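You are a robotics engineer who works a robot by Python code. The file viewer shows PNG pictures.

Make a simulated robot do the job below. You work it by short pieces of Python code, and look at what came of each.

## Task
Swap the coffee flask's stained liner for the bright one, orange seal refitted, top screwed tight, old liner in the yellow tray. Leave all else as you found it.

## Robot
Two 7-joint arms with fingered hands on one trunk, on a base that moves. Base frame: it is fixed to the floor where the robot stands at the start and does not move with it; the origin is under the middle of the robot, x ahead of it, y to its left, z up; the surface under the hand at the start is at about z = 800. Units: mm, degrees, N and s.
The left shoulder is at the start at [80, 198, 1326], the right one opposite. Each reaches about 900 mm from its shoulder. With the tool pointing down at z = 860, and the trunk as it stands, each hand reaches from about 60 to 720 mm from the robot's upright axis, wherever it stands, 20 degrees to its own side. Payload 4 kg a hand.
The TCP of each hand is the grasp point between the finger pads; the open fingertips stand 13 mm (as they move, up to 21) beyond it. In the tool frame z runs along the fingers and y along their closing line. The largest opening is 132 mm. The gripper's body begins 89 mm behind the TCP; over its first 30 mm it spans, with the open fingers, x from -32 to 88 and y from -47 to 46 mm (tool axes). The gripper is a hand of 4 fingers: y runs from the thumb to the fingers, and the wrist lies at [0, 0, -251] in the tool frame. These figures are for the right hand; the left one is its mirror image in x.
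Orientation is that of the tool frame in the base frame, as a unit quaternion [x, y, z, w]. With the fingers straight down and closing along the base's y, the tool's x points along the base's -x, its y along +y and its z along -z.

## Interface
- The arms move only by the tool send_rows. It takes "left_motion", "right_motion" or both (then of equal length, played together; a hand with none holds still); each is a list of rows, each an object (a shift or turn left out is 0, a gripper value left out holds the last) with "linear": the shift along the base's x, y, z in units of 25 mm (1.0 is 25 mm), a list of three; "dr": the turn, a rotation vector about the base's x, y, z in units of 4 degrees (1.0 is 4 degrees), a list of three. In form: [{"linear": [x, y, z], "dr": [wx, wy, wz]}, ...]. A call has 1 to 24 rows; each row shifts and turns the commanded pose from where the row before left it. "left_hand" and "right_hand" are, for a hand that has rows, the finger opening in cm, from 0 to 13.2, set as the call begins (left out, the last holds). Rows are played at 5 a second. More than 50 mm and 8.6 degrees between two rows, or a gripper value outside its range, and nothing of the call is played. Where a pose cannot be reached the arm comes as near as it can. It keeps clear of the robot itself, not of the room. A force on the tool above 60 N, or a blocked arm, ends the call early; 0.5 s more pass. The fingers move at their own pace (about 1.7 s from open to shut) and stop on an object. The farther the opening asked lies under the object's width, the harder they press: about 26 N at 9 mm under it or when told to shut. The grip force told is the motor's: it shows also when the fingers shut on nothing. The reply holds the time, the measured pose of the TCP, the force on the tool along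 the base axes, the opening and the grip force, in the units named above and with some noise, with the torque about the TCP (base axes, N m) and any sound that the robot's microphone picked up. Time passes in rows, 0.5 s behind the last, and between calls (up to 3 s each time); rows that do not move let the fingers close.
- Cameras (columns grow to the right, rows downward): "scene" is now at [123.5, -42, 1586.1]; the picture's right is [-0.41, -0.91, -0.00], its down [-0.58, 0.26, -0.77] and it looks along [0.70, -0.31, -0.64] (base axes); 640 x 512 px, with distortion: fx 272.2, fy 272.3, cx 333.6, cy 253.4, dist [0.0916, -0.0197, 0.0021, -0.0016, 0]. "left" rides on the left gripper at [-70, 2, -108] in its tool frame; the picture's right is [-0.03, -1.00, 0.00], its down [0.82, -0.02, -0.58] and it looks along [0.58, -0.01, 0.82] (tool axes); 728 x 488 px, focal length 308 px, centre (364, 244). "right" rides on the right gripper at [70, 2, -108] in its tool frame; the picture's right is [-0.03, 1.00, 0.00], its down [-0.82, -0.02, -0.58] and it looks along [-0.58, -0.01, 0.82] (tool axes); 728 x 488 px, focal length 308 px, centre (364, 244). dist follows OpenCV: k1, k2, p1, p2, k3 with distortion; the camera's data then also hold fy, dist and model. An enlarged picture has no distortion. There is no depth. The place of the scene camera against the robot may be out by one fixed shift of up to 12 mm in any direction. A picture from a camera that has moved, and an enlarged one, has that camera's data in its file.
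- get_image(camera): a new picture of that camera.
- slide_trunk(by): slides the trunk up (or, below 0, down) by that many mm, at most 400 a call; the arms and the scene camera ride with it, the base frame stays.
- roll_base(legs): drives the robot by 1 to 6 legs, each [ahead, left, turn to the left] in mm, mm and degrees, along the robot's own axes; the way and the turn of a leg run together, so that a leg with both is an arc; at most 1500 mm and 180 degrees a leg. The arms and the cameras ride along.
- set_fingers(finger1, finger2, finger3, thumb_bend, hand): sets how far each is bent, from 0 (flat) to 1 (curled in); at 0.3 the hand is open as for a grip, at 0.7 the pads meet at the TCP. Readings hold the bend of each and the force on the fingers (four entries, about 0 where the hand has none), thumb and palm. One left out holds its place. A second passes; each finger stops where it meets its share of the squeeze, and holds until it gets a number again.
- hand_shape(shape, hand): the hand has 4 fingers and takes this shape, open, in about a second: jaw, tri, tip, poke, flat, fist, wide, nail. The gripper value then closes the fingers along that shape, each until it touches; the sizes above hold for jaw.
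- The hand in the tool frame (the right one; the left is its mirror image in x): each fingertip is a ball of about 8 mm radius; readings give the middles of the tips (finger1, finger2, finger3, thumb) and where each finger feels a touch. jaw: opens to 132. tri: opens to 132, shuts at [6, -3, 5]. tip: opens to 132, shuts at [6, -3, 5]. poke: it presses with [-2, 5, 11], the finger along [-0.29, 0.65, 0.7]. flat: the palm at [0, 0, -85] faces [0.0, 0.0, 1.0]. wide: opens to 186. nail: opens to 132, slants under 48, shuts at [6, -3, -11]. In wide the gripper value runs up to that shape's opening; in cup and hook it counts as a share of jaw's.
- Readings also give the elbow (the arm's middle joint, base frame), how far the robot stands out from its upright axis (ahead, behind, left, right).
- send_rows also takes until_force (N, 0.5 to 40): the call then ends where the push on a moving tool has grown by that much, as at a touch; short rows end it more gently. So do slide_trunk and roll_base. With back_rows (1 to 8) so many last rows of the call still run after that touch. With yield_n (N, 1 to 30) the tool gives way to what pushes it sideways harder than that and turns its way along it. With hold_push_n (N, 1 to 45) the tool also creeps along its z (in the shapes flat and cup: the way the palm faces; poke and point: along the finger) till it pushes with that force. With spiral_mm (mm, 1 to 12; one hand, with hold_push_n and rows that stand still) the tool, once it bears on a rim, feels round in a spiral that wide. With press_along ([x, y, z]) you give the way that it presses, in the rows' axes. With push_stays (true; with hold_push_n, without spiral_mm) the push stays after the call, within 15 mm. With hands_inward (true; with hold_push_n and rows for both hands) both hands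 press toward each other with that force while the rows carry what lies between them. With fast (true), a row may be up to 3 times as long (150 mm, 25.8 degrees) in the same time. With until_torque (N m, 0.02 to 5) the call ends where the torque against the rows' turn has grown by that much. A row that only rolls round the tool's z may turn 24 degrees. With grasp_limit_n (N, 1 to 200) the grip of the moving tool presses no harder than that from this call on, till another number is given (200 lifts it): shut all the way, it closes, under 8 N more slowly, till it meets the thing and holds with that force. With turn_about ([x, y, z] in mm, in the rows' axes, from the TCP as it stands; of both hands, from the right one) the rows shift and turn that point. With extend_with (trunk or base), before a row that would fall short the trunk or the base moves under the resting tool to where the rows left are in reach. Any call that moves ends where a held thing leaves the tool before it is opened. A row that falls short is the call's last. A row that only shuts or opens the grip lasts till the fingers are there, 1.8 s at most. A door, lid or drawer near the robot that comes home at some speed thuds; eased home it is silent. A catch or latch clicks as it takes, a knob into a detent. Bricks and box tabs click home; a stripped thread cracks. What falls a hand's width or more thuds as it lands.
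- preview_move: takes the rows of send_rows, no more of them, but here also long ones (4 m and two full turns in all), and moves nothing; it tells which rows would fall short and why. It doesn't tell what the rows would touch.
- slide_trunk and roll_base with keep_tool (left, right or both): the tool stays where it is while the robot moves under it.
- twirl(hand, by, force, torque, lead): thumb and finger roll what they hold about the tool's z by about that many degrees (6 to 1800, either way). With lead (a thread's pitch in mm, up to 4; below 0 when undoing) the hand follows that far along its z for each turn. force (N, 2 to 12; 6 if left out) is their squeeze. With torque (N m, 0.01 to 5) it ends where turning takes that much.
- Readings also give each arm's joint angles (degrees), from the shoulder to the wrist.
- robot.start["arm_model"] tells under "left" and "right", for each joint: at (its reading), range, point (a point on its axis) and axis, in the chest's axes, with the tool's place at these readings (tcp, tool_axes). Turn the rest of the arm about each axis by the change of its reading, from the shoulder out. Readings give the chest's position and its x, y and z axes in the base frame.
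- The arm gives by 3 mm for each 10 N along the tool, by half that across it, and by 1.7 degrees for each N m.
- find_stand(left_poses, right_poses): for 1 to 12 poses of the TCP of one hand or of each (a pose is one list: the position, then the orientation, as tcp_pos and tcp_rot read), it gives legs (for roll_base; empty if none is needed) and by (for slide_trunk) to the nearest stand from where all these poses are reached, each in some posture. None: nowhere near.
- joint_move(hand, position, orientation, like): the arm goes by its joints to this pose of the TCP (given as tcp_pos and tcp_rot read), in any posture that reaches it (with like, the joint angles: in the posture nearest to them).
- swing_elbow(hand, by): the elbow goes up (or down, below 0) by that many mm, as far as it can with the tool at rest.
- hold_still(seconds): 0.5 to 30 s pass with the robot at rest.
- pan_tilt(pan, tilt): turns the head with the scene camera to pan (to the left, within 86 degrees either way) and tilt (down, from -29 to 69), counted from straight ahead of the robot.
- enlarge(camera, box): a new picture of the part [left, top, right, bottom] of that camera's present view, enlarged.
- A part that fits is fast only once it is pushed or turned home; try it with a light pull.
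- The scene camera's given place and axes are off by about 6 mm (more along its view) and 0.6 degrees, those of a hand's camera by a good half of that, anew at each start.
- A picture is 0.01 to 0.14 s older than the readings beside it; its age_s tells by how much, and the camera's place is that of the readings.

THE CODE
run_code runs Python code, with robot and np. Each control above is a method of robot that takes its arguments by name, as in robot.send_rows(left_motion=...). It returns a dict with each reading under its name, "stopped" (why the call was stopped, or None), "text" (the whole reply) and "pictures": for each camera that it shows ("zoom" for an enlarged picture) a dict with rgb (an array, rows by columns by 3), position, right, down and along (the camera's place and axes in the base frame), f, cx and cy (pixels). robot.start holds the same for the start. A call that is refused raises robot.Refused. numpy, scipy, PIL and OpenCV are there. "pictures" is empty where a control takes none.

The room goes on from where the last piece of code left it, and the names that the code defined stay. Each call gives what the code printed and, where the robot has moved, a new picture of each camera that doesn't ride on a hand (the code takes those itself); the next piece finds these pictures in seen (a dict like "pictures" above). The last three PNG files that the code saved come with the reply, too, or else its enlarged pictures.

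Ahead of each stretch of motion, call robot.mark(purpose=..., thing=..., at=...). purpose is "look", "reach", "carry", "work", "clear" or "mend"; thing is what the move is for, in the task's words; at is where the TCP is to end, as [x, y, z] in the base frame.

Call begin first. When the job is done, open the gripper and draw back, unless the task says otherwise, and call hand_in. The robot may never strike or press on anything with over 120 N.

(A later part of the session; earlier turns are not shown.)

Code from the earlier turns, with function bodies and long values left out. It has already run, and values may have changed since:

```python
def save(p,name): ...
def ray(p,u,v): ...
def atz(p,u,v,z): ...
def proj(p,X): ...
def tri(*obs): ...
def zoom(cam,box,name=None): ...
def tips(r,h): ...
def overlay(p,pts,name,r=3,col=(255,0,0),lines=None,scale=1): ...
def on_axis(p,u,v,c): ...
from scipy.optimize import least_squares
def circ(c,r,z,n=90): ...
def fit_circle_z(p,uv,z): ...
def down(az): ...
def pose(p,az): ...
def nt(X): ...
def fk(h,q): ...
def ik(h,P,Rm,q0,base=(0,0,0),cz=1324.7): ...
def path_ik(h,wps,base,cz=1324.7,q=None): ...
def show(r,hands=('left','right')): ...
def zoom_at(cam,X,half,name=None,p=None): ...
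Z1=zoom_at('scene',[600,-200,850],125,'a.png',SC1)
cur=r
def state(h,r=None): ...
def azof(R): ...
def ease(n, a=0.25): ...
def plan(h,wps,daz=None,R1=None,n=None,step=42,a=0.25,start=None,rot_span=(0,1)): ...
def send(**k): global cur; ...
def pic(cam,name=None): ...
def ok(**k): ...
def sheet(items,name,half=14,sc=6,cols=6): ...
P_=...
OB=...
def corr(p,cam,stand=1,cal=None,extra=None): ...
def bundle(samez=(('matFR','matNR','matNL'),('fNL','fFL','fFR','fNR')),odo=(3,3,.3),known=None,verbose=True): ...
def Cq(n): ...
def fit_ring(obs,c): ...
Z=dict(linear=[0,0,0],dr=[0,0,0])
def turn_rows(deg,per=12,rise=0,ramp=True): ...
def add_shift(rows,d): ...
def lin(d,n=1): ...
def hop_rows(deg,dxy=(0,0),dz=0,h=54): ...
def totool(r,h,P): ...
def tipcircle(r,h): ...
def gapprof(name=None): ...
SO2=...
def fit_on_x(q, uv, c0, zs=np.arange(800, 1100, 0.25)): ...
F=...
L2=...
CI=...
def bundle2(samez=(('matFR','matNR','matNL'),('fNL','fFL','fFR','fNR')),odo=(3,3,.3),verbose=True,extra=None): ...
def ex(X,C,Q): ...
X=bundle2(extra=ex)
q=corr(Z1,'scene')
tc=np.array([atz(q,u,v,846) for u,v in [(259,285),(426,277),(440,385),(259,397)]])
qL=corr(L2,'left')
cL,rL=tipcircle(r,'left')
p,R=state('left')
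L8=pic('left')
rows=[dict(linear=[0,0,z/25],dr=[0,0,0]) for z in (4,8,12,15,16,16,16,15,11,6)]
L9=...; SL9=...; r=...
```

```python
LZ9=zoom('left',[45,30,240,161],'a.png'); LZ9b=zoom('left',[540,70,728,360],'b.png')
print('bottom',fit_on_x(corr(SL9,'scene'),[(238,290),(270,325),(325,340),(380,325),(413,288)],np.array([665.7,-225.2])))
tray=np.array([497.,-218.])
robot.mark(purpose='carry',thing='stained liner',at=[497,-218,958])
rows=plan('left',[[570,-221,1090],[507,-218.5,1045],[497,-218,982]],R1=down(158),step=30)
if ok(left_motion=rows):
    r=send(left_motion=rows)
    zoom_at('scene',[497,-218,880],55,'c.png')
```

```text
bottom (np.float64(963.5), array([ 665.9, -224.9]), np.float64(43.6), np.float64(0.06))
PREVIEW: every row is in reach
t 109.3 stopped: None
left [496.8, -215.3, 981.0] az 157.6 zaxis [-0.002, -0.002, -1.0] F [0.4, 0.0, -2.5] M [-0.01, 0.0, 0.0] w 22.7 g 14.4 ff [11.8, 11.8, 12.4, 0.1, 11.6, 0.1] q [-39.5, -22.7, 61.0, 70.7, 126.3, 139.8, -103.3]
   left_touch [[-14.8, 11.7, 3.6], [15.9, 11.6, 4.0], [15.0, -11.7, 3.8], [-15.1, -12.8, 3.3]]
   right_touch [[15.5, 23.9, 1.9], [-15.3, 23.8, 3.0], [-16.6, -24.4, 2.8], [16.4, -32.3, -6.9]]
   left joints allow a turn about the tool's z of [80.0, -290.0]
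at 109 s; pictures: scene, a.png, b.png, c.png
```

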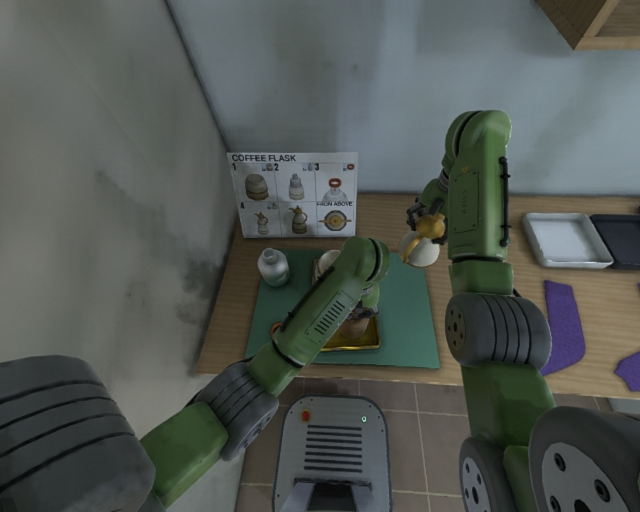

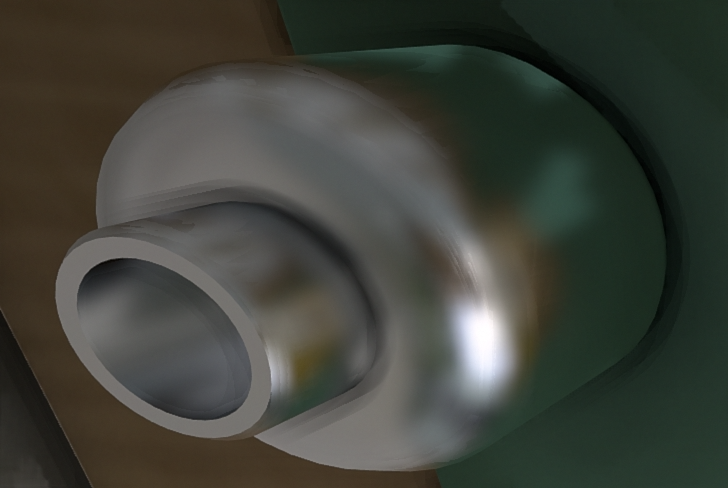

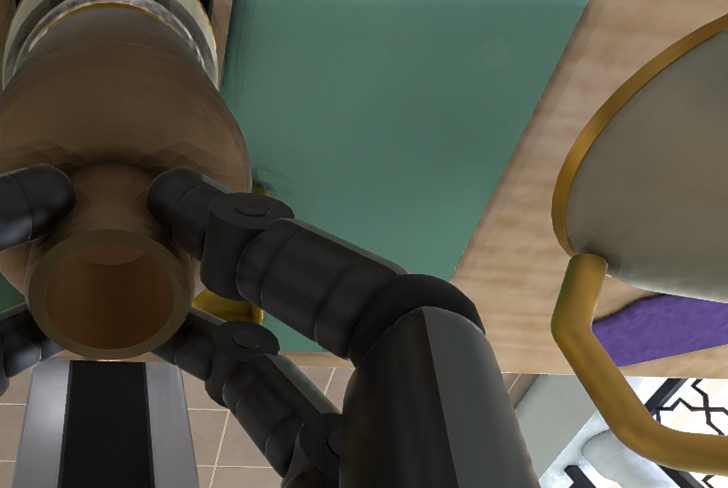

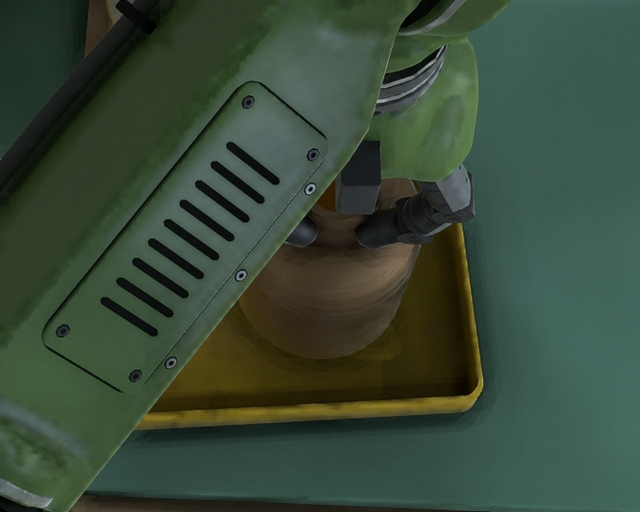

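```python
r=send(left_motion=lin([0,0,-36],9),until_force=2.0)
pic('left','a.png'); curT=cur
P_['LZ9']=(LZ9,'left',1); P_['L9']=(L9,'left',1)
CI['nneck'][1]['LZ9']=[(76,300),(90,268),(125,258),(180,274),(230,320),(252,375),(238,410),(200,420),(140,402),(92,355)]
CI['nbot'][1]['LZ9']=[(490,48),(560,78),(625,140),(662,220),(662,290)]
OB['fFL']['L9']=(287,20); OB['fFR']['L9']=(440,29)
sheet([('FL',L9,287,20),('FR',L9,440,29)],'b.png')
X=bundle2(extra=ex)
```

```text
t 111.2 stopped: stopped in row 7 (left hand): the force on the tool changed by as much as was asked; the commanded pose now lies on the row's line, as far along as the tool got
left [497.4, -218.3, 962.2] az 157.7 zaxis [-0.002, -0.002, -1.0] F [0.6, -0.3, -2.8] M [-0.01, 0.01, -0.01] w 22.8 g 13.9 ff [12.4, 12.3, 13.3, 0.0, 11.7, 0.1] q [-39.5, -21.0, 56.9, 71.0, 129.3, 135.8, -100.3]
   left_touch [[-14.3, 11.7, 4.5], [14.6, 12.6, 3.4], [15.6, -11.5, 3.3], [-15.4, -12.9, 3.3]]
   right_touch [[16.1, 24.0, 1.8], [-16.4, 23.8, 1.7], [-15.1, -25.3, 3.3], [15.7, -31.1, -7.4]]
   left joints allow a turn about the tool's z of [80.0, -290.0]
   stopped in row 7 (left hand) the force on the tool changed by as much as was asked; the commanded pose now lies on the row's line, as far along as the tool got
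cost 49.022792667835716 {'right': [1.3, 1.87, 4.69, -0.56, 0.18, 0.08], 'left': [-0.05, 0.95, -0.67, 0.06, 0.22, 0.24], 'scene': [-1.53, -0.66, 2.75, -0.58, 0.45, 0.32], 'shift': [5.38, 1.88, -1.48], 'odo': [-0.24, -0.95, 0.15]}
matFR [ 652.  -552.7  820.8] [1.  1.1 2.9]
matNR [ 304.3 -405.1  820.7] [1.4 1.6 2.9]
fNL [ 623.5 -125.   832.9] [1.  1.1 2.6]
fFL [ 760.9 -183.4  833. ] [1.  1.1 2.6]
fFR [ 702.8 -320.9  833.1] [0.8 0.9 2.6]
fNR [ 565.  -262.9  832.9] [0.9 0.9 2.6]
tip [ 662.9 -222.3 1100.4] [0.9 1.1 2.4]
card [ 812.9 -364.6  807.6] [1.4 1.1 3. ]
matNL [520.6 106.8 820.7] [1.4 1.7 2.9]
oneck [ 664.7 -223.3  985.9   15. ] [0.9 0.9 2.4 0.1]
ringtop [ 664.8 -224.6  966.9   27.3] [0.9 0.9 2.5 0.2]
lip [ 663.6 -223.   933.4   46.4] [0.9 0.9 2.5 0.2]
nneck [746.9 -46.5 969.6  15.1] [1.3 1.3 2.4 0.1]
nbot [747.2 -46.1 825.1  42.5] [1.3 1.4 2.8 0.4]
{('lip', 'LZ2'): [0.5, 4.3, 0.4, -1.7, -0.4, 0.1, 0.1, -0.6], ('nbot', 'ZLa'): [2.7, -1.2, -0.6, 0.5, -0.2]}
at 111 s; pictures: scene, a.png, b.png
```

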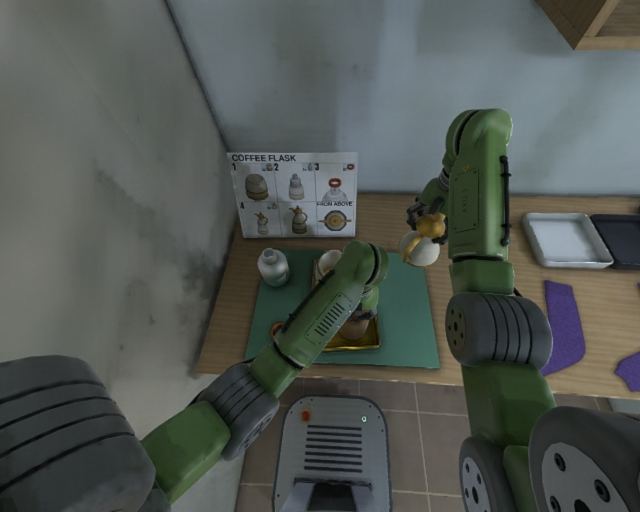

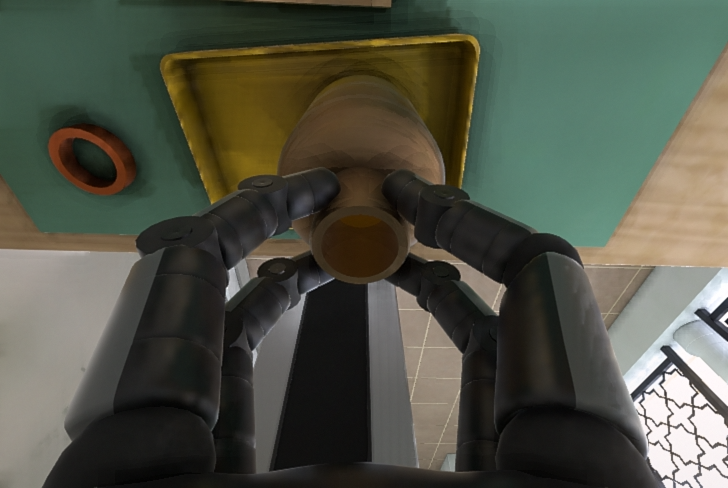

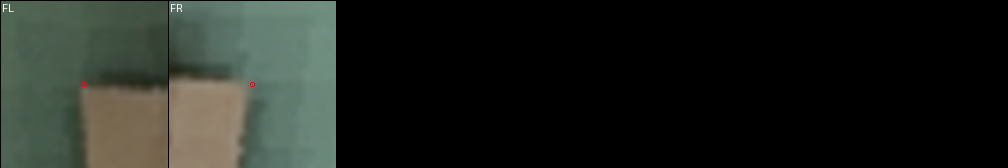

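```python
r=send(left_motion=lin([0,0,-2],1))
robot.mark(purpose='reach',thing='bright liner',at=[747,-46.5,959])
rows=[Z,Z]+plan('left',[[498,-217.5,988],[530,-195,1012],[715,-68,1010],[745,-48,998],[747,-46.5,982]],R1=down(158),step=38,a=0.25)
print(len(rows))
if ok(left_motion=rows):
    r=send(left_motion=rows,left_hand=6.6)
    L10=pic('left'); curL10=cur
    overlay(corr(L10,'left'),tips(cur,'left'),'a.png',lines=[circ(X['nneck'],15,X['nneck'][2])],scale=2)
    SB=zoom_at('scene',[662,-222,900],40,'b.png'); ST=zoom_at('scene',[520,-200,880],60,'c.png')
```

```text
t 112.7 stopped: None
left [496.7, -217.2, 960.9] az 157.6 zaxis [-0.001, -0.004, -1.0] F [0.0, 0.5, 2.5] M [0.01, 0.03, -0.02] w 23.2 g 14.3 ff [12.6, 12.7, 13.4, 0.0, 11.9, 0.0] q [-39.6, -20.9, 56.5, 71.1, 129.5, 135.3, -100.0]
   left_touch [[-15.3, 11.3, 3.9], [15.2, 12.1, 4.3], [15.2, -11.6, 4.2], [-14.8, -11.9, 2.8]]
   right_touch [[16.2, 24.1, 1.7], [-16.0, 23.5, 2.5], [-15.2, -25.1, 2.8], [15.9, -31.1, -7.6]]
   left joints allow a turn about the tool's z of [80.0, -290.0]
15
PREVIEW: every row is in reach
t 118.3 stopped: None
left [747.3, -46.2, 980.9] az 158.2 zaxis [0.0, 0.0, -1.0] F [-0.4, 0.4, 0.2] M [-0.01, -0.01, 0.03] w 64.7 g 0.0 ff [0.1, 0.0, 0.1, 0.0, 0.1, 0.1] q [2.4, -5.2, 59.2, 49.7, 132.7, 130.5, -138.3]
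   right_touch [[15.9, 24.2, 2.5], [-16.3, 23.6, 1.9], [-15.7, -24.8, 1.7], [16.1, -31.1, -6.2]]
   left joints allow a turn about the tool's z of [40.0, -330.0]
at 118 s; pictures: scene, a.png, b.png, c.png
```

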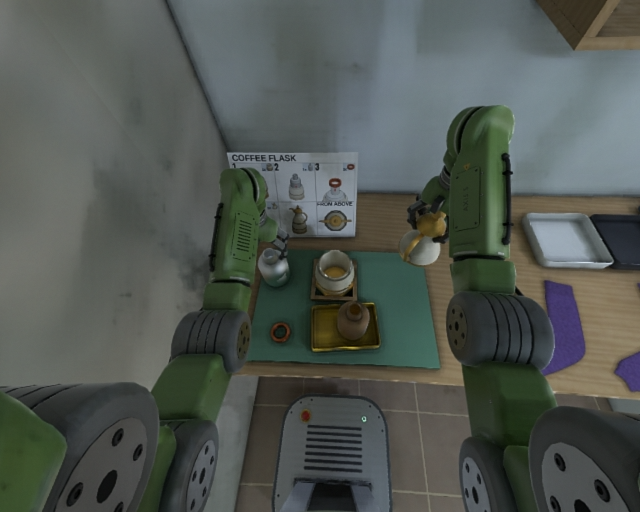

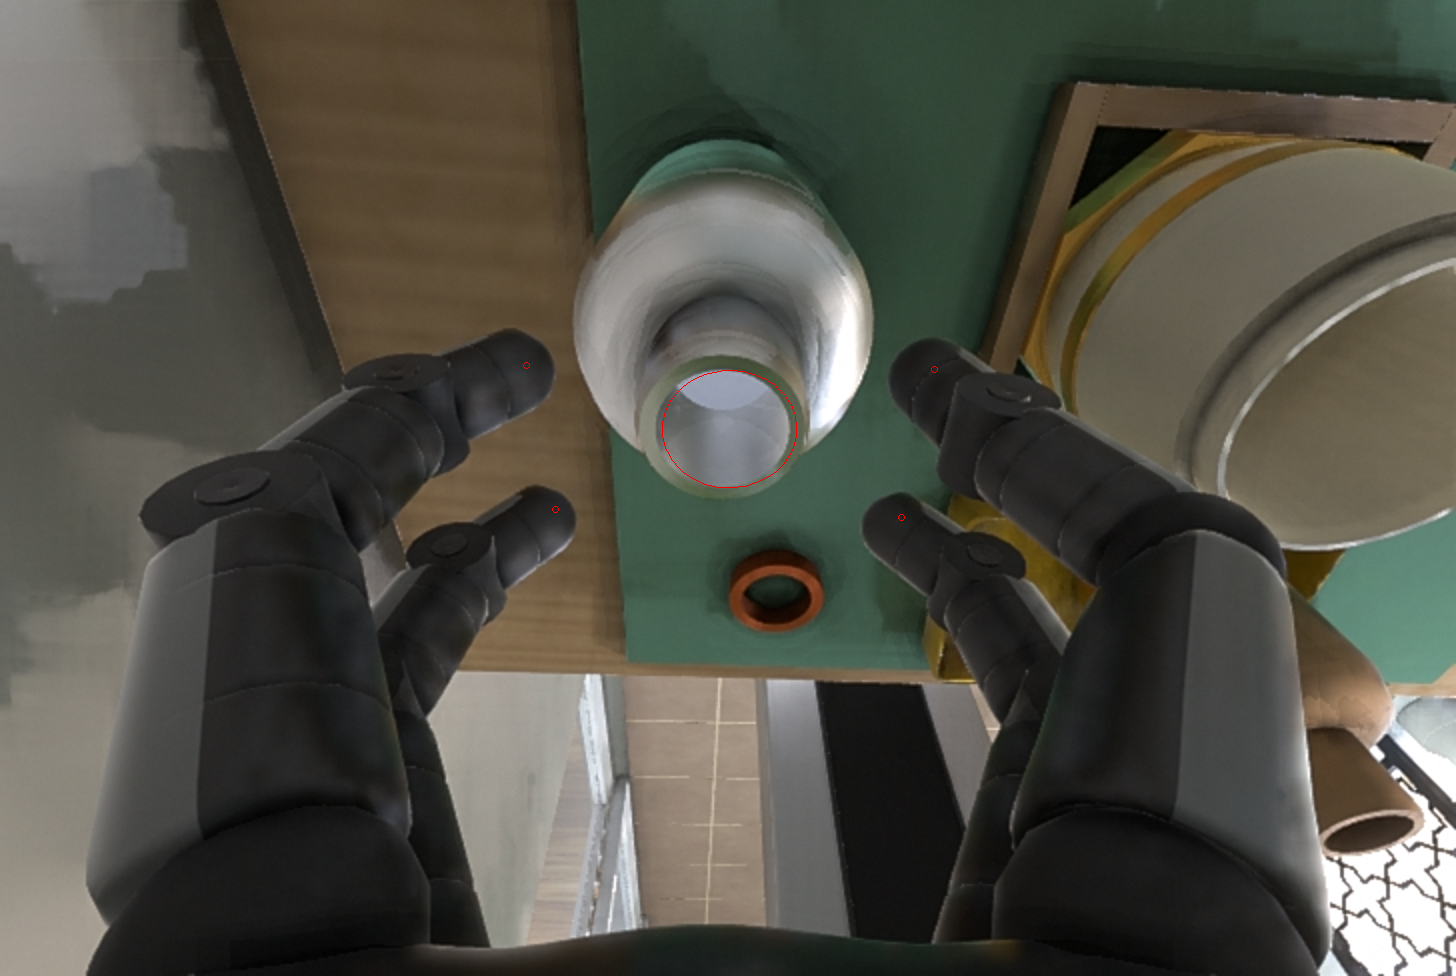

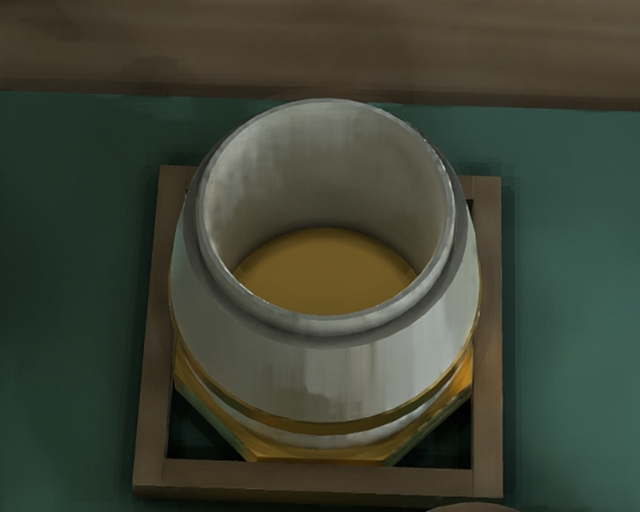

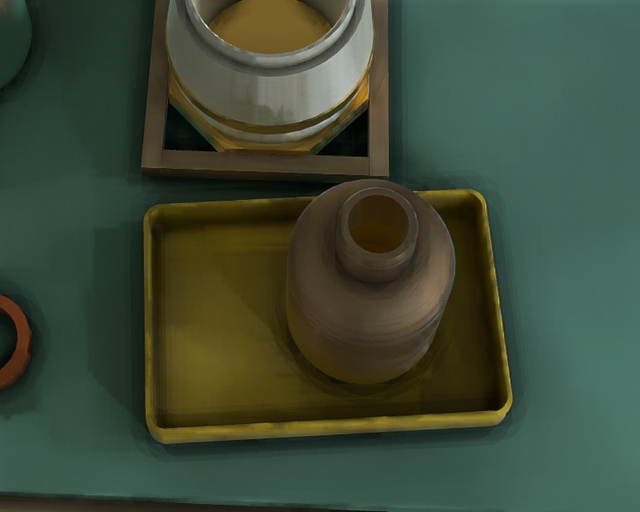

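```python
r=send(left_motion=[dict(linear=[0.1/25,0.1/25,z/25],dr=[0,0,0]) for z in (-8,-9,-5)])
r=send(left_motion=[Z]*6,left_hand=0.5,grasp_limit_n=14)
cL,rL=tipcircle(r,'left'); p,R=state('left'); print(r['left_fingertips'],cL,rL,p+R.apply([*cL,0])); curL11=cur
L11=pic('left'); overlay(corr(L11,'left'),tips(cur,'left'),'a.png',lines=[circ(X['nneck'],15,X['nneck'][2])],scale=2)
print('bore',fit_circle_z(corr(SB,'scene'),[(204,200),(235,135),(325,102),(415,133),(450,205),(415,280),(330,316),(240,282)],933.4))
```

```text
t 120.2 stopped: None
left [746.2, -47.4, 959.3] az 158.2 zaxis [0.0, 0.002, -1.0] F [0.1, 0.2, 0.8] M [0.0, 0.01, 0.01] w 64.7 g 0.0 ff [0.1, 0.0, 0.0, 0.0, 0.1, 0.0] q [2.2, -4.2, 55.4, 51.0, 134.4, 127.8, -136.4]
   right_touch [[15.8, 24.0, 1.8], [-15.5, 23.8, 1.8], [-16.2, -26.0, 2.0], [15.3, -31.5, -6.6]]
   left joints allow a turn about the tool's z of [40.0, -320.0]
t 122.9 stopped: None
left [746.3, -46.8, 958.0] az 158.2 zaxis [0.0, 0.0, -1.0] F [-0.7, -1.1, 0.0] M [0.0, -0.04, 0.02] w 21.0 g 9.7 ff [7.4, 8.6, 7.7, 0.0, 8.4, 0.0] q [2.3, -4.2, 55.4, 51.1, 134.4, 127.7, -136.4]
   left_mean force [0.08, -0.13, 0.19]
   left_touch [[-13.5, 11.7, 3.4], [15.1, 11.8, 4.0], [13.8, -12.9, 4.5], [-16.1, -12.0, 4.1]]
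   right_mean force [0.15, -0.15, -1.61]
   right_touch [[16.3, 24.3, 1.7], [-15.7, 24.4, 2.4], [-15.9, -24.1, 1.7], [16.5, -30.9, -7.0]]
   left joints allow a turn about the tool's z of [40.0, -320.0]
[[-17.5, 16.5, 3.7], [18.1, 16.7, 4.1], [17.6, -17.1, 4.3], [-19.0, -15.9, 4.5]] [ 0.1 -0.2] 24.502551117322955 [746.1 -47.  958. ]
bore (array([ 664.2, -224.1]), np.float64(46.7), np.float64(0.44))
at 123 s; pictures: scene, a.png
```

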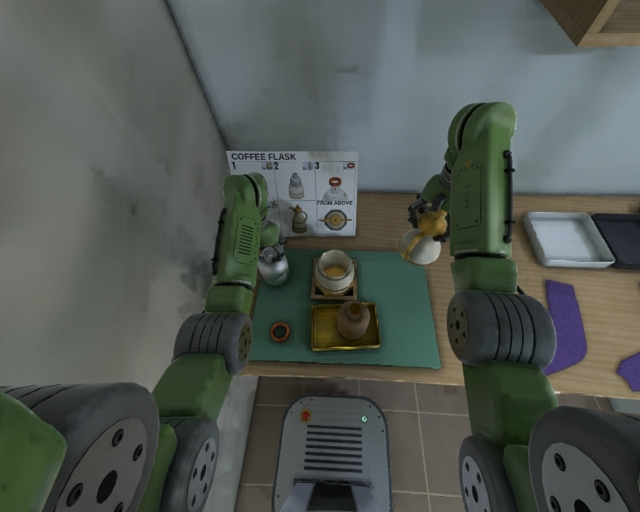

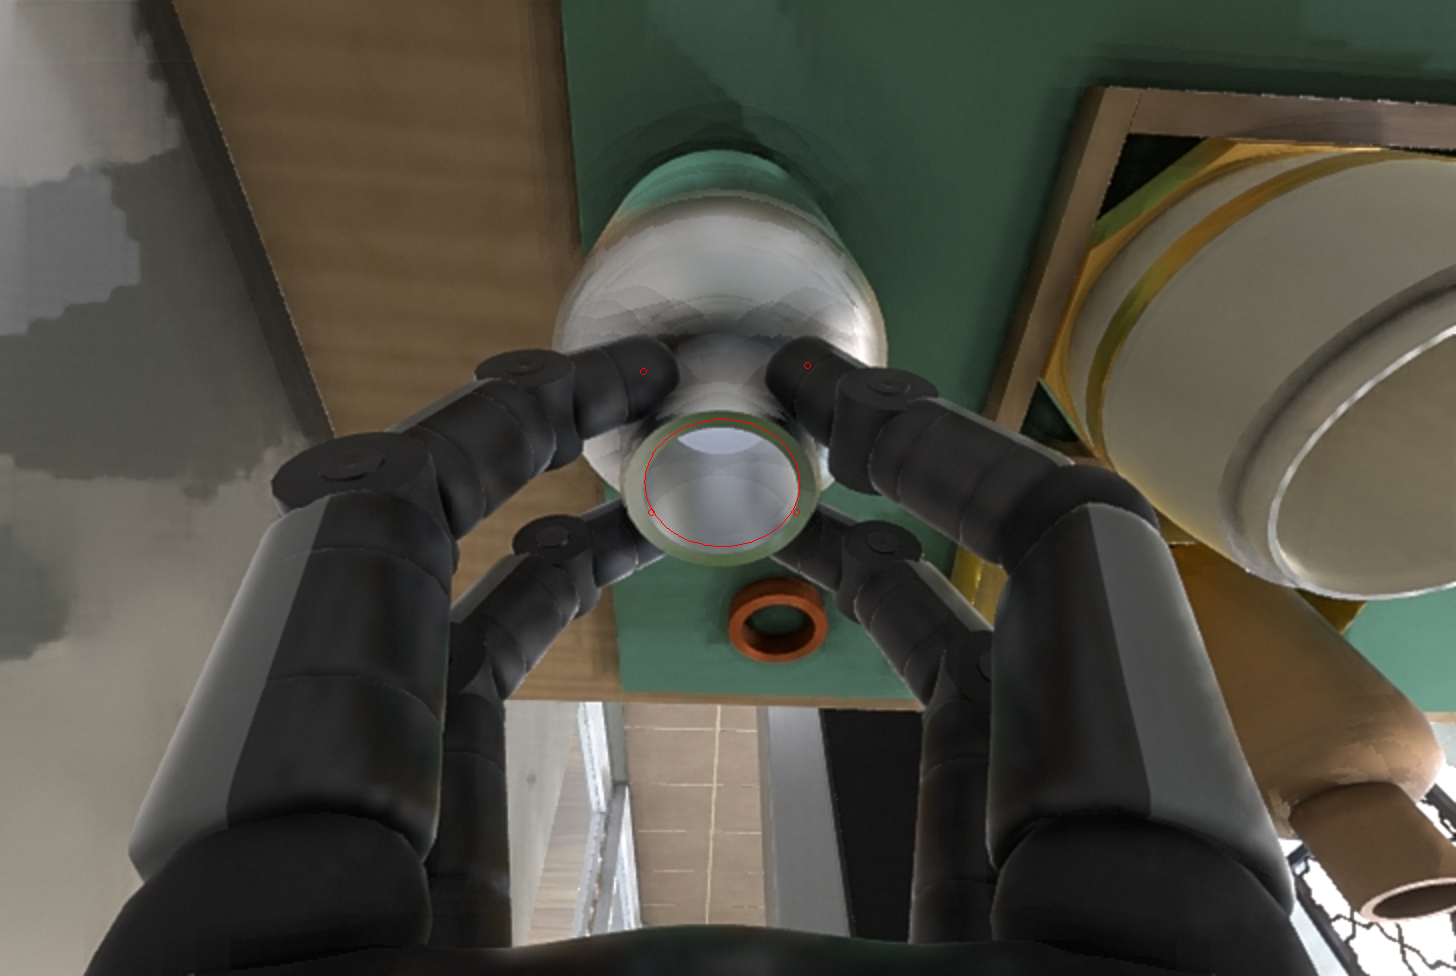

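```python
robot.mark(purpose='carry',thing='bright liner',at=[664,-223.5,975])
rows=plan('left',[[746.2,-47,995],[740,-60,1060],[712,-121,1094],[672,-207,1095],[664,-223.3,1083]],R1=down(158),step=26)+[Z]
print(len(rows))
if ok(left_motion=rows):
    r=send(left_motion=rows); curL12=cur
    L12=pic('left'); LZ12=zoom('left',[280,30,450,144],'a.png'); SL12=zoom_at('scene',[662,-222,950],32,'b.png')
```

```text
17
PREVIEW: every row is in reach
t 127.0 stopped: None
left [665.2, -222.7, 1083.4] az 157.7 zaxis [-0.004, -0.001, -1.0] F [0.4, 0.6, -2.3] M [0.03, 0.03, 0.01] w 21.0 g 14.4 ff [11.8, 13.0, 11.4, 0.0, 12.9, 0.0] q [-21.6, 3.2, 70.6, 39.7, 118.4, 149.9, -129.2]
   left_touch [[-16.0, 11.7, 4.7], [15.0, 11.6, 2.9], [14.8, -11.4, 3.8], [-15.9, -10.6, 3.7]]
   right_touch [[16.3, 23.9, 2.5], [-15.9, 24.4, 1.7], [-16.2, -25.2, 2.0], [16.0, -30.8, -8.1]]
   left joints allow a turn about the tool's z of [60.0, -310.0]
at 127 s; pictures: scene, a.png, b.png
```

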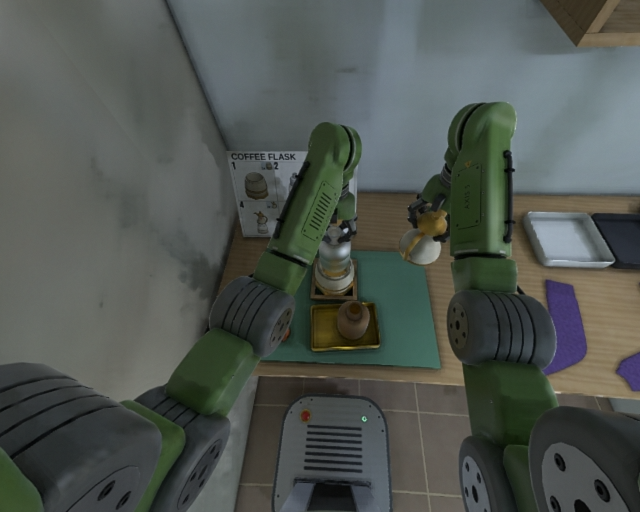

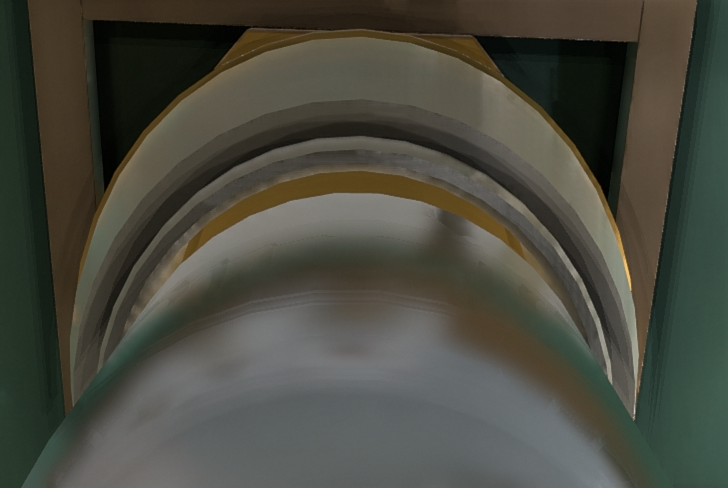

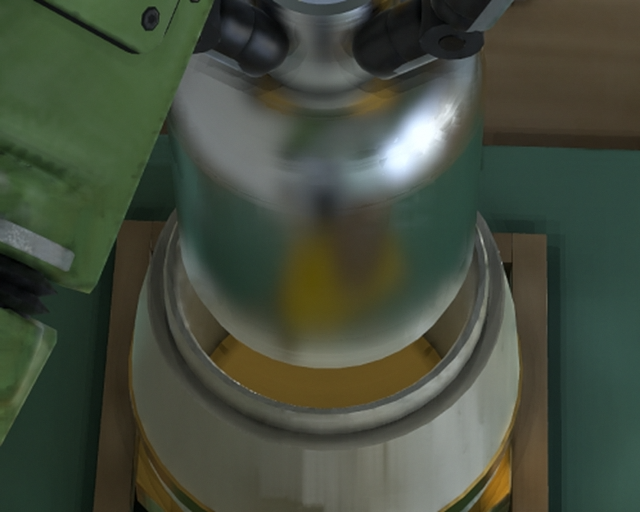

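```python
def fit3(obs,x0,fix_r=None):
    def f(x):
        e=[np.linalg.norm(atz(q,u,v,x[2])[:2]-x[:2])-x[3] for q,uv in obs for u,v in uv]
        if fix_r: e.append((x[3]-fix_r)*2)
        return e
    s=least_squares(f,x0); return s.x,np.std(s.fun).round(2)
qs=corr(SL12,'scene'); ql=corr(LZ12,'left')
print('foot',fit3([(qs,[(183,260),(215,318),(270,358),(325,368),(385,357),(438,320),(468,268)]),(ql,[(175,272),(230,228),(290,202),(350,192),(420,199),(480,226),(540,275)])],[664,-223,948,43.5],43.5))
print('lip',fit3([(qs,[(176,290),(205,355),(260,396),(325,409),(390,396),(447,355),(477,285)]),(ql,[(112,345),(160,250),(250,175),(355,151),(460,176),(545,250),(597,350)])],[664,-223,933,46.5],46.5))
```

```text
foot (array([ 663.5, -222.8,  954.6,   43.3]), np.float64(0.48))
lip (array([ 664.1, -222.5,  933.6,   46.5]), np.float64(0.71))
at 127 s; pictures: none, as the robot has not moved
```

```python
r=send(left_motion=lin([0,0,-116],20),until_force=4.0); curL13=cur
L13=pic('left'); overlay(corr(L13,'left'),tips(cur,'left'),'a.png',lines=[circ(X['oneck'],15,X['oneck'][2]),circ(X['lip'],46.4,X['lip'][2])],scale=2)
```

```text
t 132.3 stopped: stopped in row 20 (left hand): the force on the tool changed by as much as was asked; the commanded pose now lies on the row's line, as far along as the tool got
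left [665.5, -223.1, 974.1] az 157.7 zaxis [-0.005, -0.003, -1.0] F [-0.1, -0.2, 0.1] M [0.05, 0.02, 0.01] w 20.9 g 13.8 ff [13.4, 14.3, 12.8, 0.1, 14.2, 0.1] q [-21.6, 4.4, 50.0, 49.2, 133.2, 130.0, -114.4]
   left_touch [[-14.7, 13.1, 3.9], [14.9, 12.4, 3.6], [15.0, -12.2, 3.7], [-16.1, -11.5, 4.2]]
   right_touch [[15.9, 24.0, 2.6], [-16.1, 23.9, 1.7], [-16.3, -25.2, 1.9], [15.4, -31.4, -8.2]]
   left joints allow a turn about the tool's z of [60.0, -300.0]
   stopped in row 20 (left hand) the force on the tool changed by as much as was asked; the commanded pose now lies on the row's line, as far along as the tool got
at 132 s; pictures: scene, a.png
```

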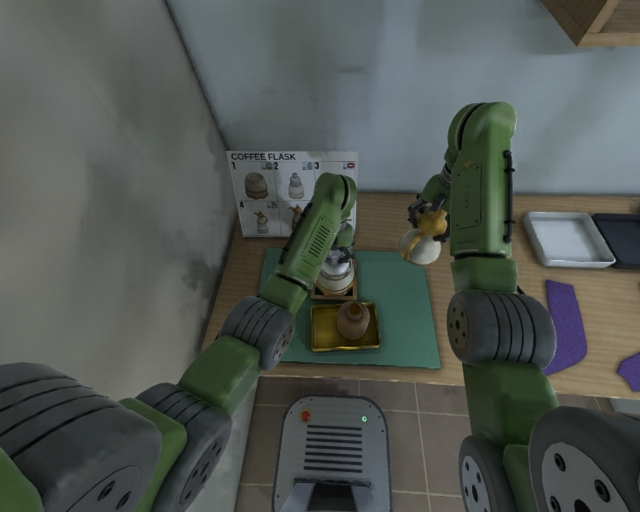

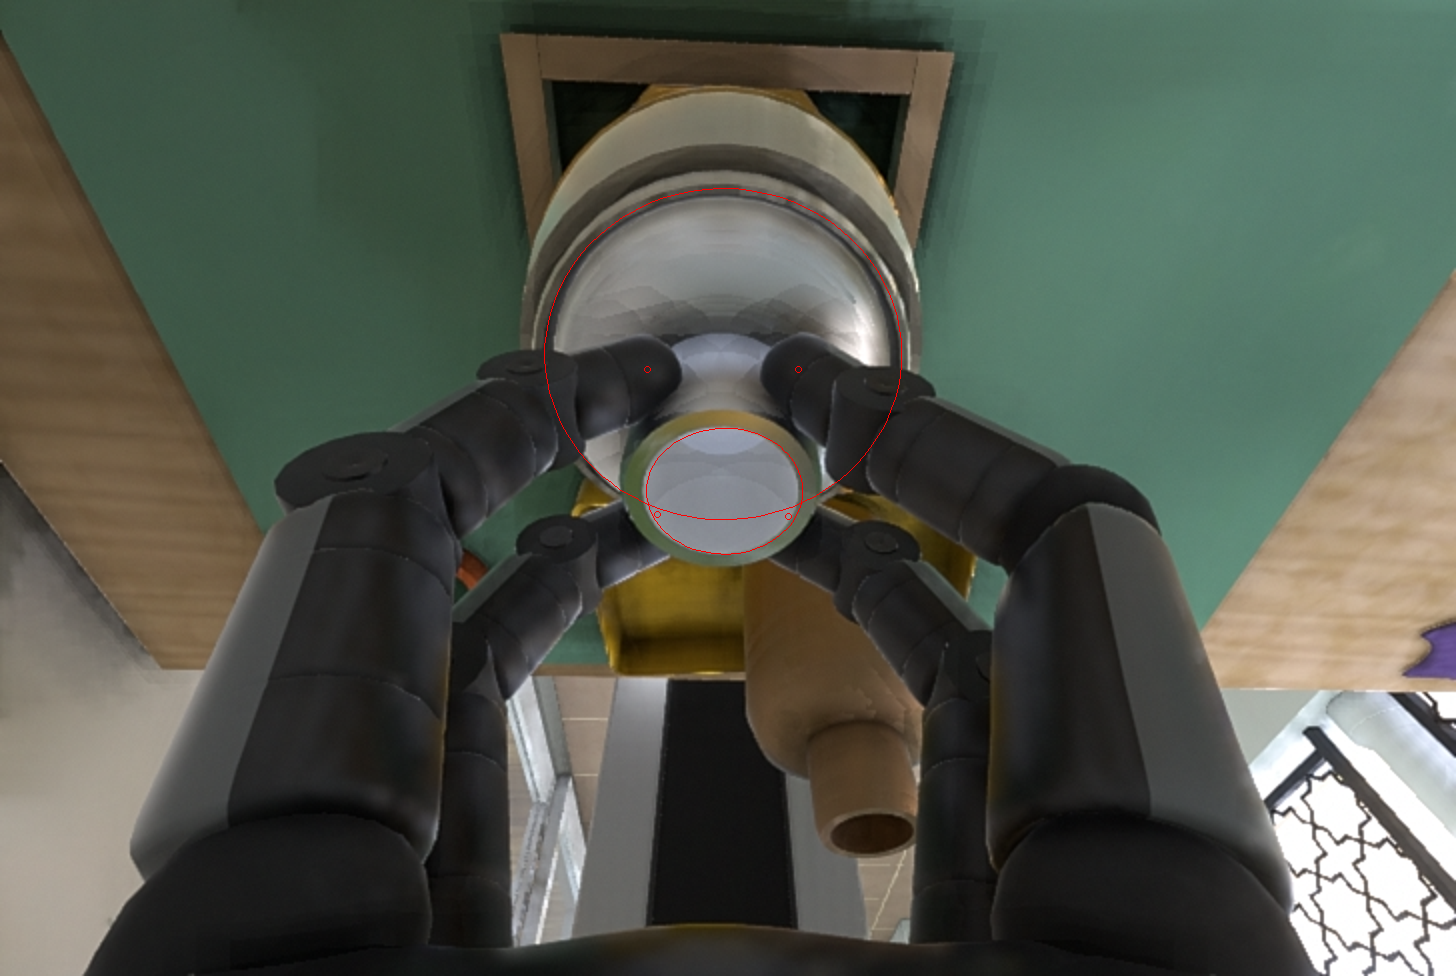

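```python
q=corr(L11,'left')
for z in (829,831,833): print(z,fit_circle_z(q,[(u/2-.25,v/2-.25) for u,v in [(729,625),(742,598),(778,587),(815,599),(828,627),(812,652),(778,661),(743,651)]],z))
robot.mark(purpose='reach',thing='orange seal',at=[555.5,-8.3,832])
rows=[Z,Z]+plan('left',[[665.3,-222.5,1000],[655,-200,1020],[615,-120,1005],[565,-25,905],[555.5,-8.3,852]],R1=down(158),step=38)
print(len(rows))
if ok(left_motion=rows):
    r=send(left_motion=rows,left_hand=7.4); curL14=cur
    L14=pic('left','a.png'); SN=zoom_at('scene',[662,-222,950],22,'b.png')
```

```text
829 (array([554.1,  -6.9]), np.float64(29.3), np.float64(1.06))
831 (array([556.2,  -7.5]), np.float64(29.1), np.float64(1.05))
833 (array([558.4,  -8. ]), np.float64(28.8), np.float64(1.04))
15
PREVIEW: every row is in reach
t 137.0 stopped: None
left [555.2, -5.4, 851.2] az 158.1 zaxis [-0.001, 0.006, -1.0] F [-0.2, -0.4, -0.6] M [0.01, -0.02, -0.01] w 74.0 g 0.1 ff [0.0, 0.1, 0.0, 0.0, 0.0, 0.0] q [-4.8, -40.3, 48.7, 81.6, 144.3, 109.6, -119.1]
   right_touch [[15.2, 23.7, 1.8], [-15.8, 24.2, 2.0], [-16.7, -25.0, 1.4], [15.5, -30.8, -7.8]]
   left joints allow a turn about the tool's z of [50.0, -290.0]
at 137 s; pictures: scene, a.png, b.png
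```

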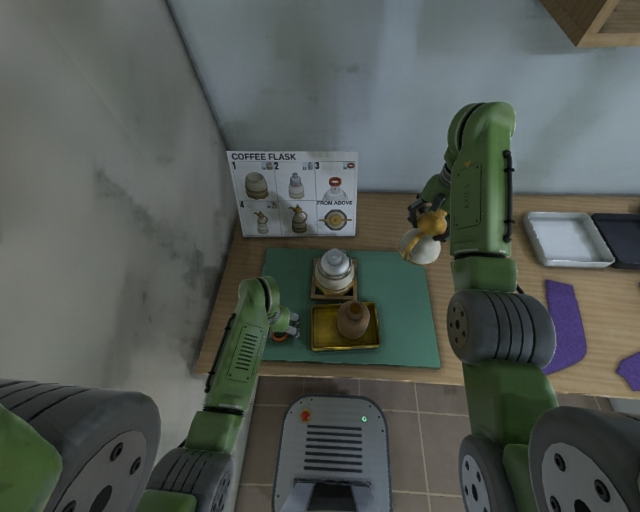

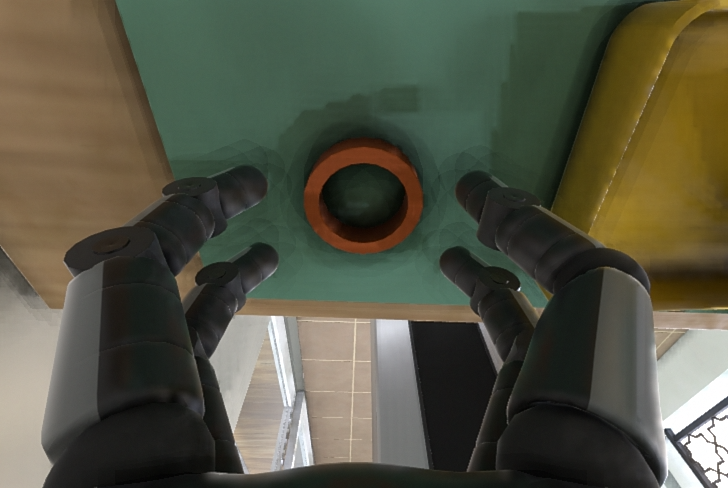

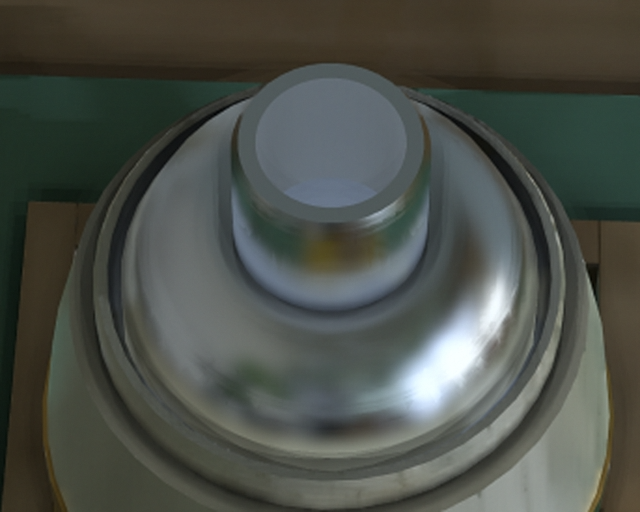

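```python
q=corr(L14,'left')
rc,rr_,_=fit_circle_z(q,[(304,200),(318,165),(364,147),(408,165),(423,203),(405,240),(363,253),(320,237)],830.7); print(rc,rr_)
print('neck',fit_circle_z(corr(SN,'scene'),[(256,143),(273,100),(330,78),(383,97),(406,145),(384,190),(331,208),(278,189)],985.9), 'old',fit_circle_z(corr(SO2,'scene'),F['neck_in'],985.9))
p,R=state('left'); d=np.r_[rc,832.5]-p; print(d)
r=send(left_motion=[dict(linear=(d*f_/25).tolist(),dr=[0,0,0]) for f_ in (.4,.38,.22)])
r=send(left_motion=[Z]*5,left_hand=3.0,grasp_limit_n=10)
print(r['left_fingertips'],tipcircle(r,'left')); curL15=cur; L15=pic('left','a.png')
```

```text
[555.2  -5.4] 28.1
neck (array([ 664.1, -223.3]), np.float64(15.0), np.float64(0.11)) old (array([ 664.5, -223.5]), np.float64(14.9), np.float64(0.17))
[ -0.   -0.  -18.7]
t 138.1 stopped: None
left [555.9, -6.9, 833.0] az 158.2 zaxis [0.001, 0.006, -1.0] F [0.3, 0.5, 0.5] M [-0.01, -0.02, 0.0] w 74.0 g 0.0 ff [0.1, 0.0, 0.0, 0.0, 0.1, 0.0] q [-5.0, -38.5, 46.2, 79.9, 146.0, 106.2, -117.3]
   right_touch [[15.3, 23.9, 2.4], [-16.3, 24.5, 2.3], [-15.7, -24.9, 1.9], [16.2, -31.6, -8.1]]
   left joints allow a turn about the tool's z of [60.0, -290.0]
t 140.2 stopped: None
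left [555.9, -7.0, 833.1] az 158.2 zaxis [0.001, 0.006, -1.0] F [-0.6, 0.1, 0.0] M [-0.03, 0.01, 0.0] w 40.9 g 10.0 ff [7.2, 7.6, 5.8, 0.0, 7.8, 0.0] q [-5.0, -38.5, 46.3, 79.9, 146.0, 106.2, -117.3]
   left_mean force [0.17, 0.0, -0.07]
   left_touch [[-15.9, 23.5, 4.5], [14.5, 23.3, 5.0], [14.6, -22.3, 5.2], [-15.7, -22.9, 3.9]]
   right_mean force [-0.02, 0.16, -1.55]
   right_touch [[16.0, 23.9, 1.5], [-15.9, 23.6, 1.7], [-16.3, -24.3, 1.8], [16.1, -31.5, -7.4]]
   left joints allow a turn about the tool's z of [60.0, -290.0]
[[-18.6, 27.6, 4.4], [17.8, 27.0, 3.9], [17.8, -26.3, 4.9], [-18.8, -27.1, 3.4]] (array([-1. ,  0.3]), np.float64(32.59543226511096))
at 140 s; pictures: scene, a.png
```

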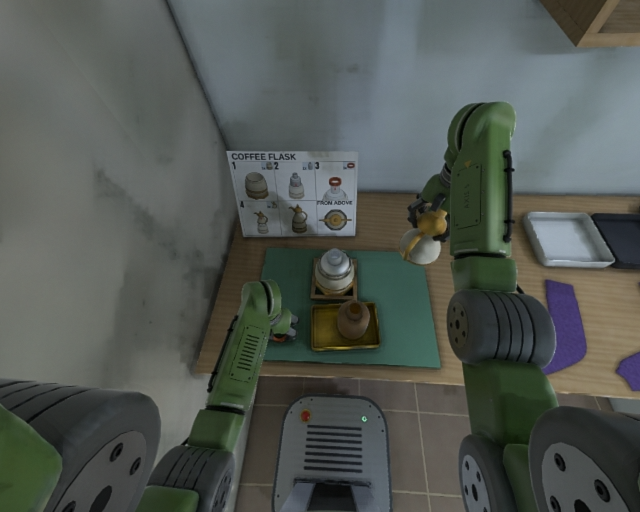

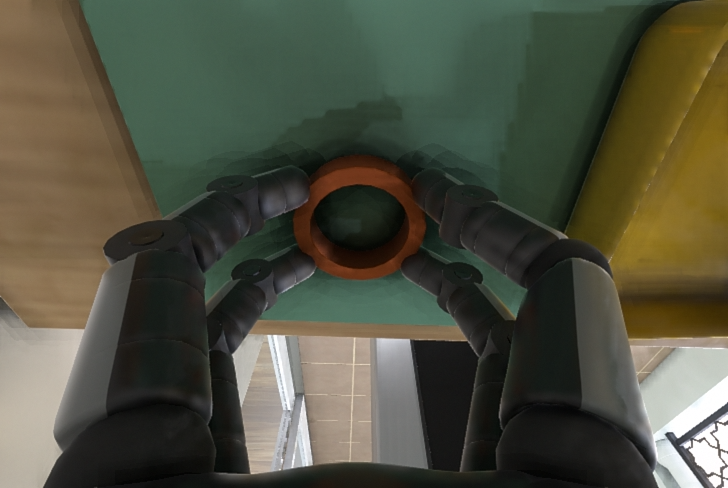

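```python
robot.mark(purpose='carry',thing='orange seal',at=[664,-223.5,968])
rows=plan('left',[[557,-9,865],[590,-70,975],[628,-146,1020],[659,-212,1020],[664,-223.5,1008]],R1=down(158),step=36)+[Z]
print(len(rows))
if ok(left_motion=rows):
    r=send(left_motion=rows); curL16=cur
    LZ16=zoom('left',[270,125,450,290],'a.png'); SL16=zoom_at('scene',[663,-223,985],20,'b.png')
```

```text
14
PREVIEW: every row is in reach
t 144.2 stopped: None
left [665.1, -220.9, 1008.8] az 157.6 zaxis [0.004, -0.001, -1.0] F [-0.3, -0.8, -1.4] M [0.0, 0.0, 0.0] w 40.8 g 10.4 ff [8.4, 8.7, 7.4, 0.1, 9.4, 0.1] q [-21.6, 3.0, 55.7, 49.0, 128.2, 136.9, -119.2]
   left_touch [[-15.1, 22.9, 4.6], [15.1, 23.5, 3.9], [14.8, -21.7, 3.5], [-15.7, -23.3, 4.5]]
   right_touch [[15.5, 24.2, 1.6], [-16.2, 24.0, 2.4], [-15.9, -24.9, 1.8], [16.3, -31.5, -7.7]]
   left joints allow a turn about the tool's z of [60.0, -310.0]
at 144 s; pictures: scene, a.png, b.png
```

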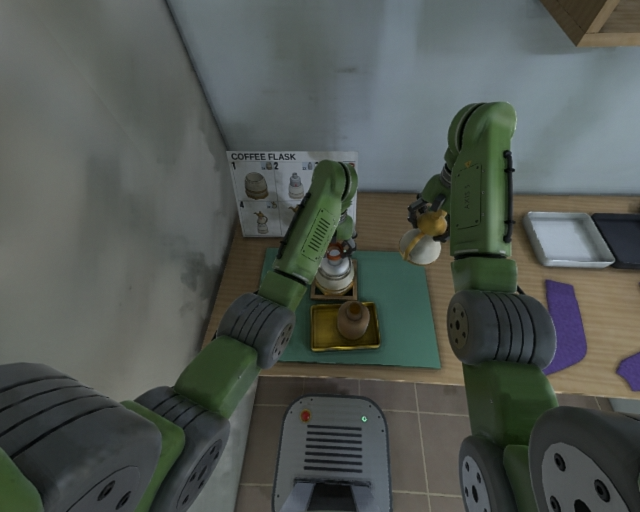

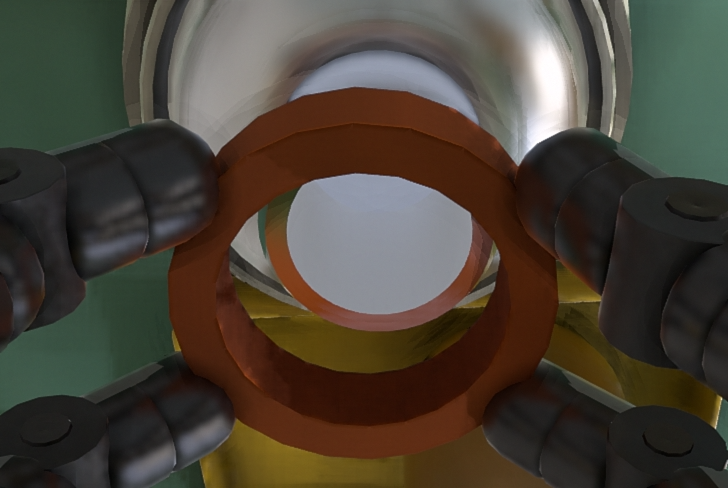

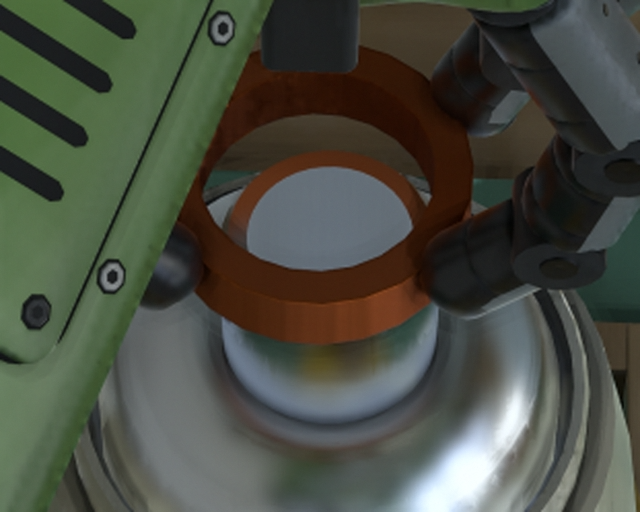

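```python
qs=corr(SL16,'scene'); ql=corr(LZ16,'left')
rt=fit3([(qs,[(203,190),(225,238),(270,263),(320,270),(375,260),(415,230),(436,170)]),(ql,[(215,295),(235,238),(290,190),(360,173),(430,187),(490,232),(510,295),(490,365),(435,412),(365,428),(290,410),(235,362)])],[664,-223,1007,21])
nk=fit3([(qs,[(247,240),(262,197),(295,173),(330,166),(370,175),(400,198),(412,228)]),(ql,[(287,235),(298,196),(300,275),(335,305),(380,315),(425,305),(458,276),(473,235)])],[664,-223,986,15],15)
print('ring inner top',rt,'neck',nk)
print('ring bottom inner (left cam)',fit_circle_z(ql,[(232,285),(260,335),(310,365),(365,374),(420,365),(470,335),(497,285)],rt[0][2]-13))
```

```text
ring inner top (array([ 665.3, -220.7, 1008.7,   20.8]), np.float64(0.44)) neck (array([ 664.4, -223.1,  986. ,   15. ]), np.float64(0.35))
ring bottom inner (left cam) (array([ 665.7, -220.5]), np.float64(20.9), np.float64(0.2))
at 144 s; pictures: none, as the robot has not moved
```

```python
p0,_=state('left'); goal=p0[:2]+np.array([-1.0,-2.5])
r=send(left_motion=lin([-1.0,-2.3,-6.5],2)+[Z])
p,_=state('left'); e=goal-p[:2]; print('err',e)
LZ17=zoom('left',[270,125,450,290],'a.png')
if np.linalg.norm(e)<1.3:
    r=send(left_motion=lin([0,0,-40],12),until_force=3.0)
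    LZ18=zoom('left',[270,125,450,290],'b.png'); SL18=zoom_at('scene',[663,-223,965],22,'c.png')
```

```text
t 145.3 stopped: None
left [664.5, -226.0, 1002.7] az 157.6 zaxis [0.004, -0.001, -1.0] F [0.2, -0.8, 0.0] M [0.0, 0.04, 0.02] w 40.9 g 10.7 ff [8.6, 8.3, 8.0, 0.0, 9.9, 0.1] q [-21.9, 3.7, 54.1, 49.1, 129.2, 135.4, -117.9]
   left_touch [[-14.7, 23.2, 5.1], [15.6, 23.1, 5.7], [14.9, -21.7, 3.8], [-14.9, -23.3, 3.9]]
   right_touch [[15.4, 24.3, 2.5], [-16.6, 24.7, 2.4], [-15.7, -24.8, 1.8], [16.4, -32.2, -7.7]]
   left joints allow a turn about the tool's z of [60.0, -310.0]
err [-0.4  2.6]
at 145 s; pictures: scene, a.png
```

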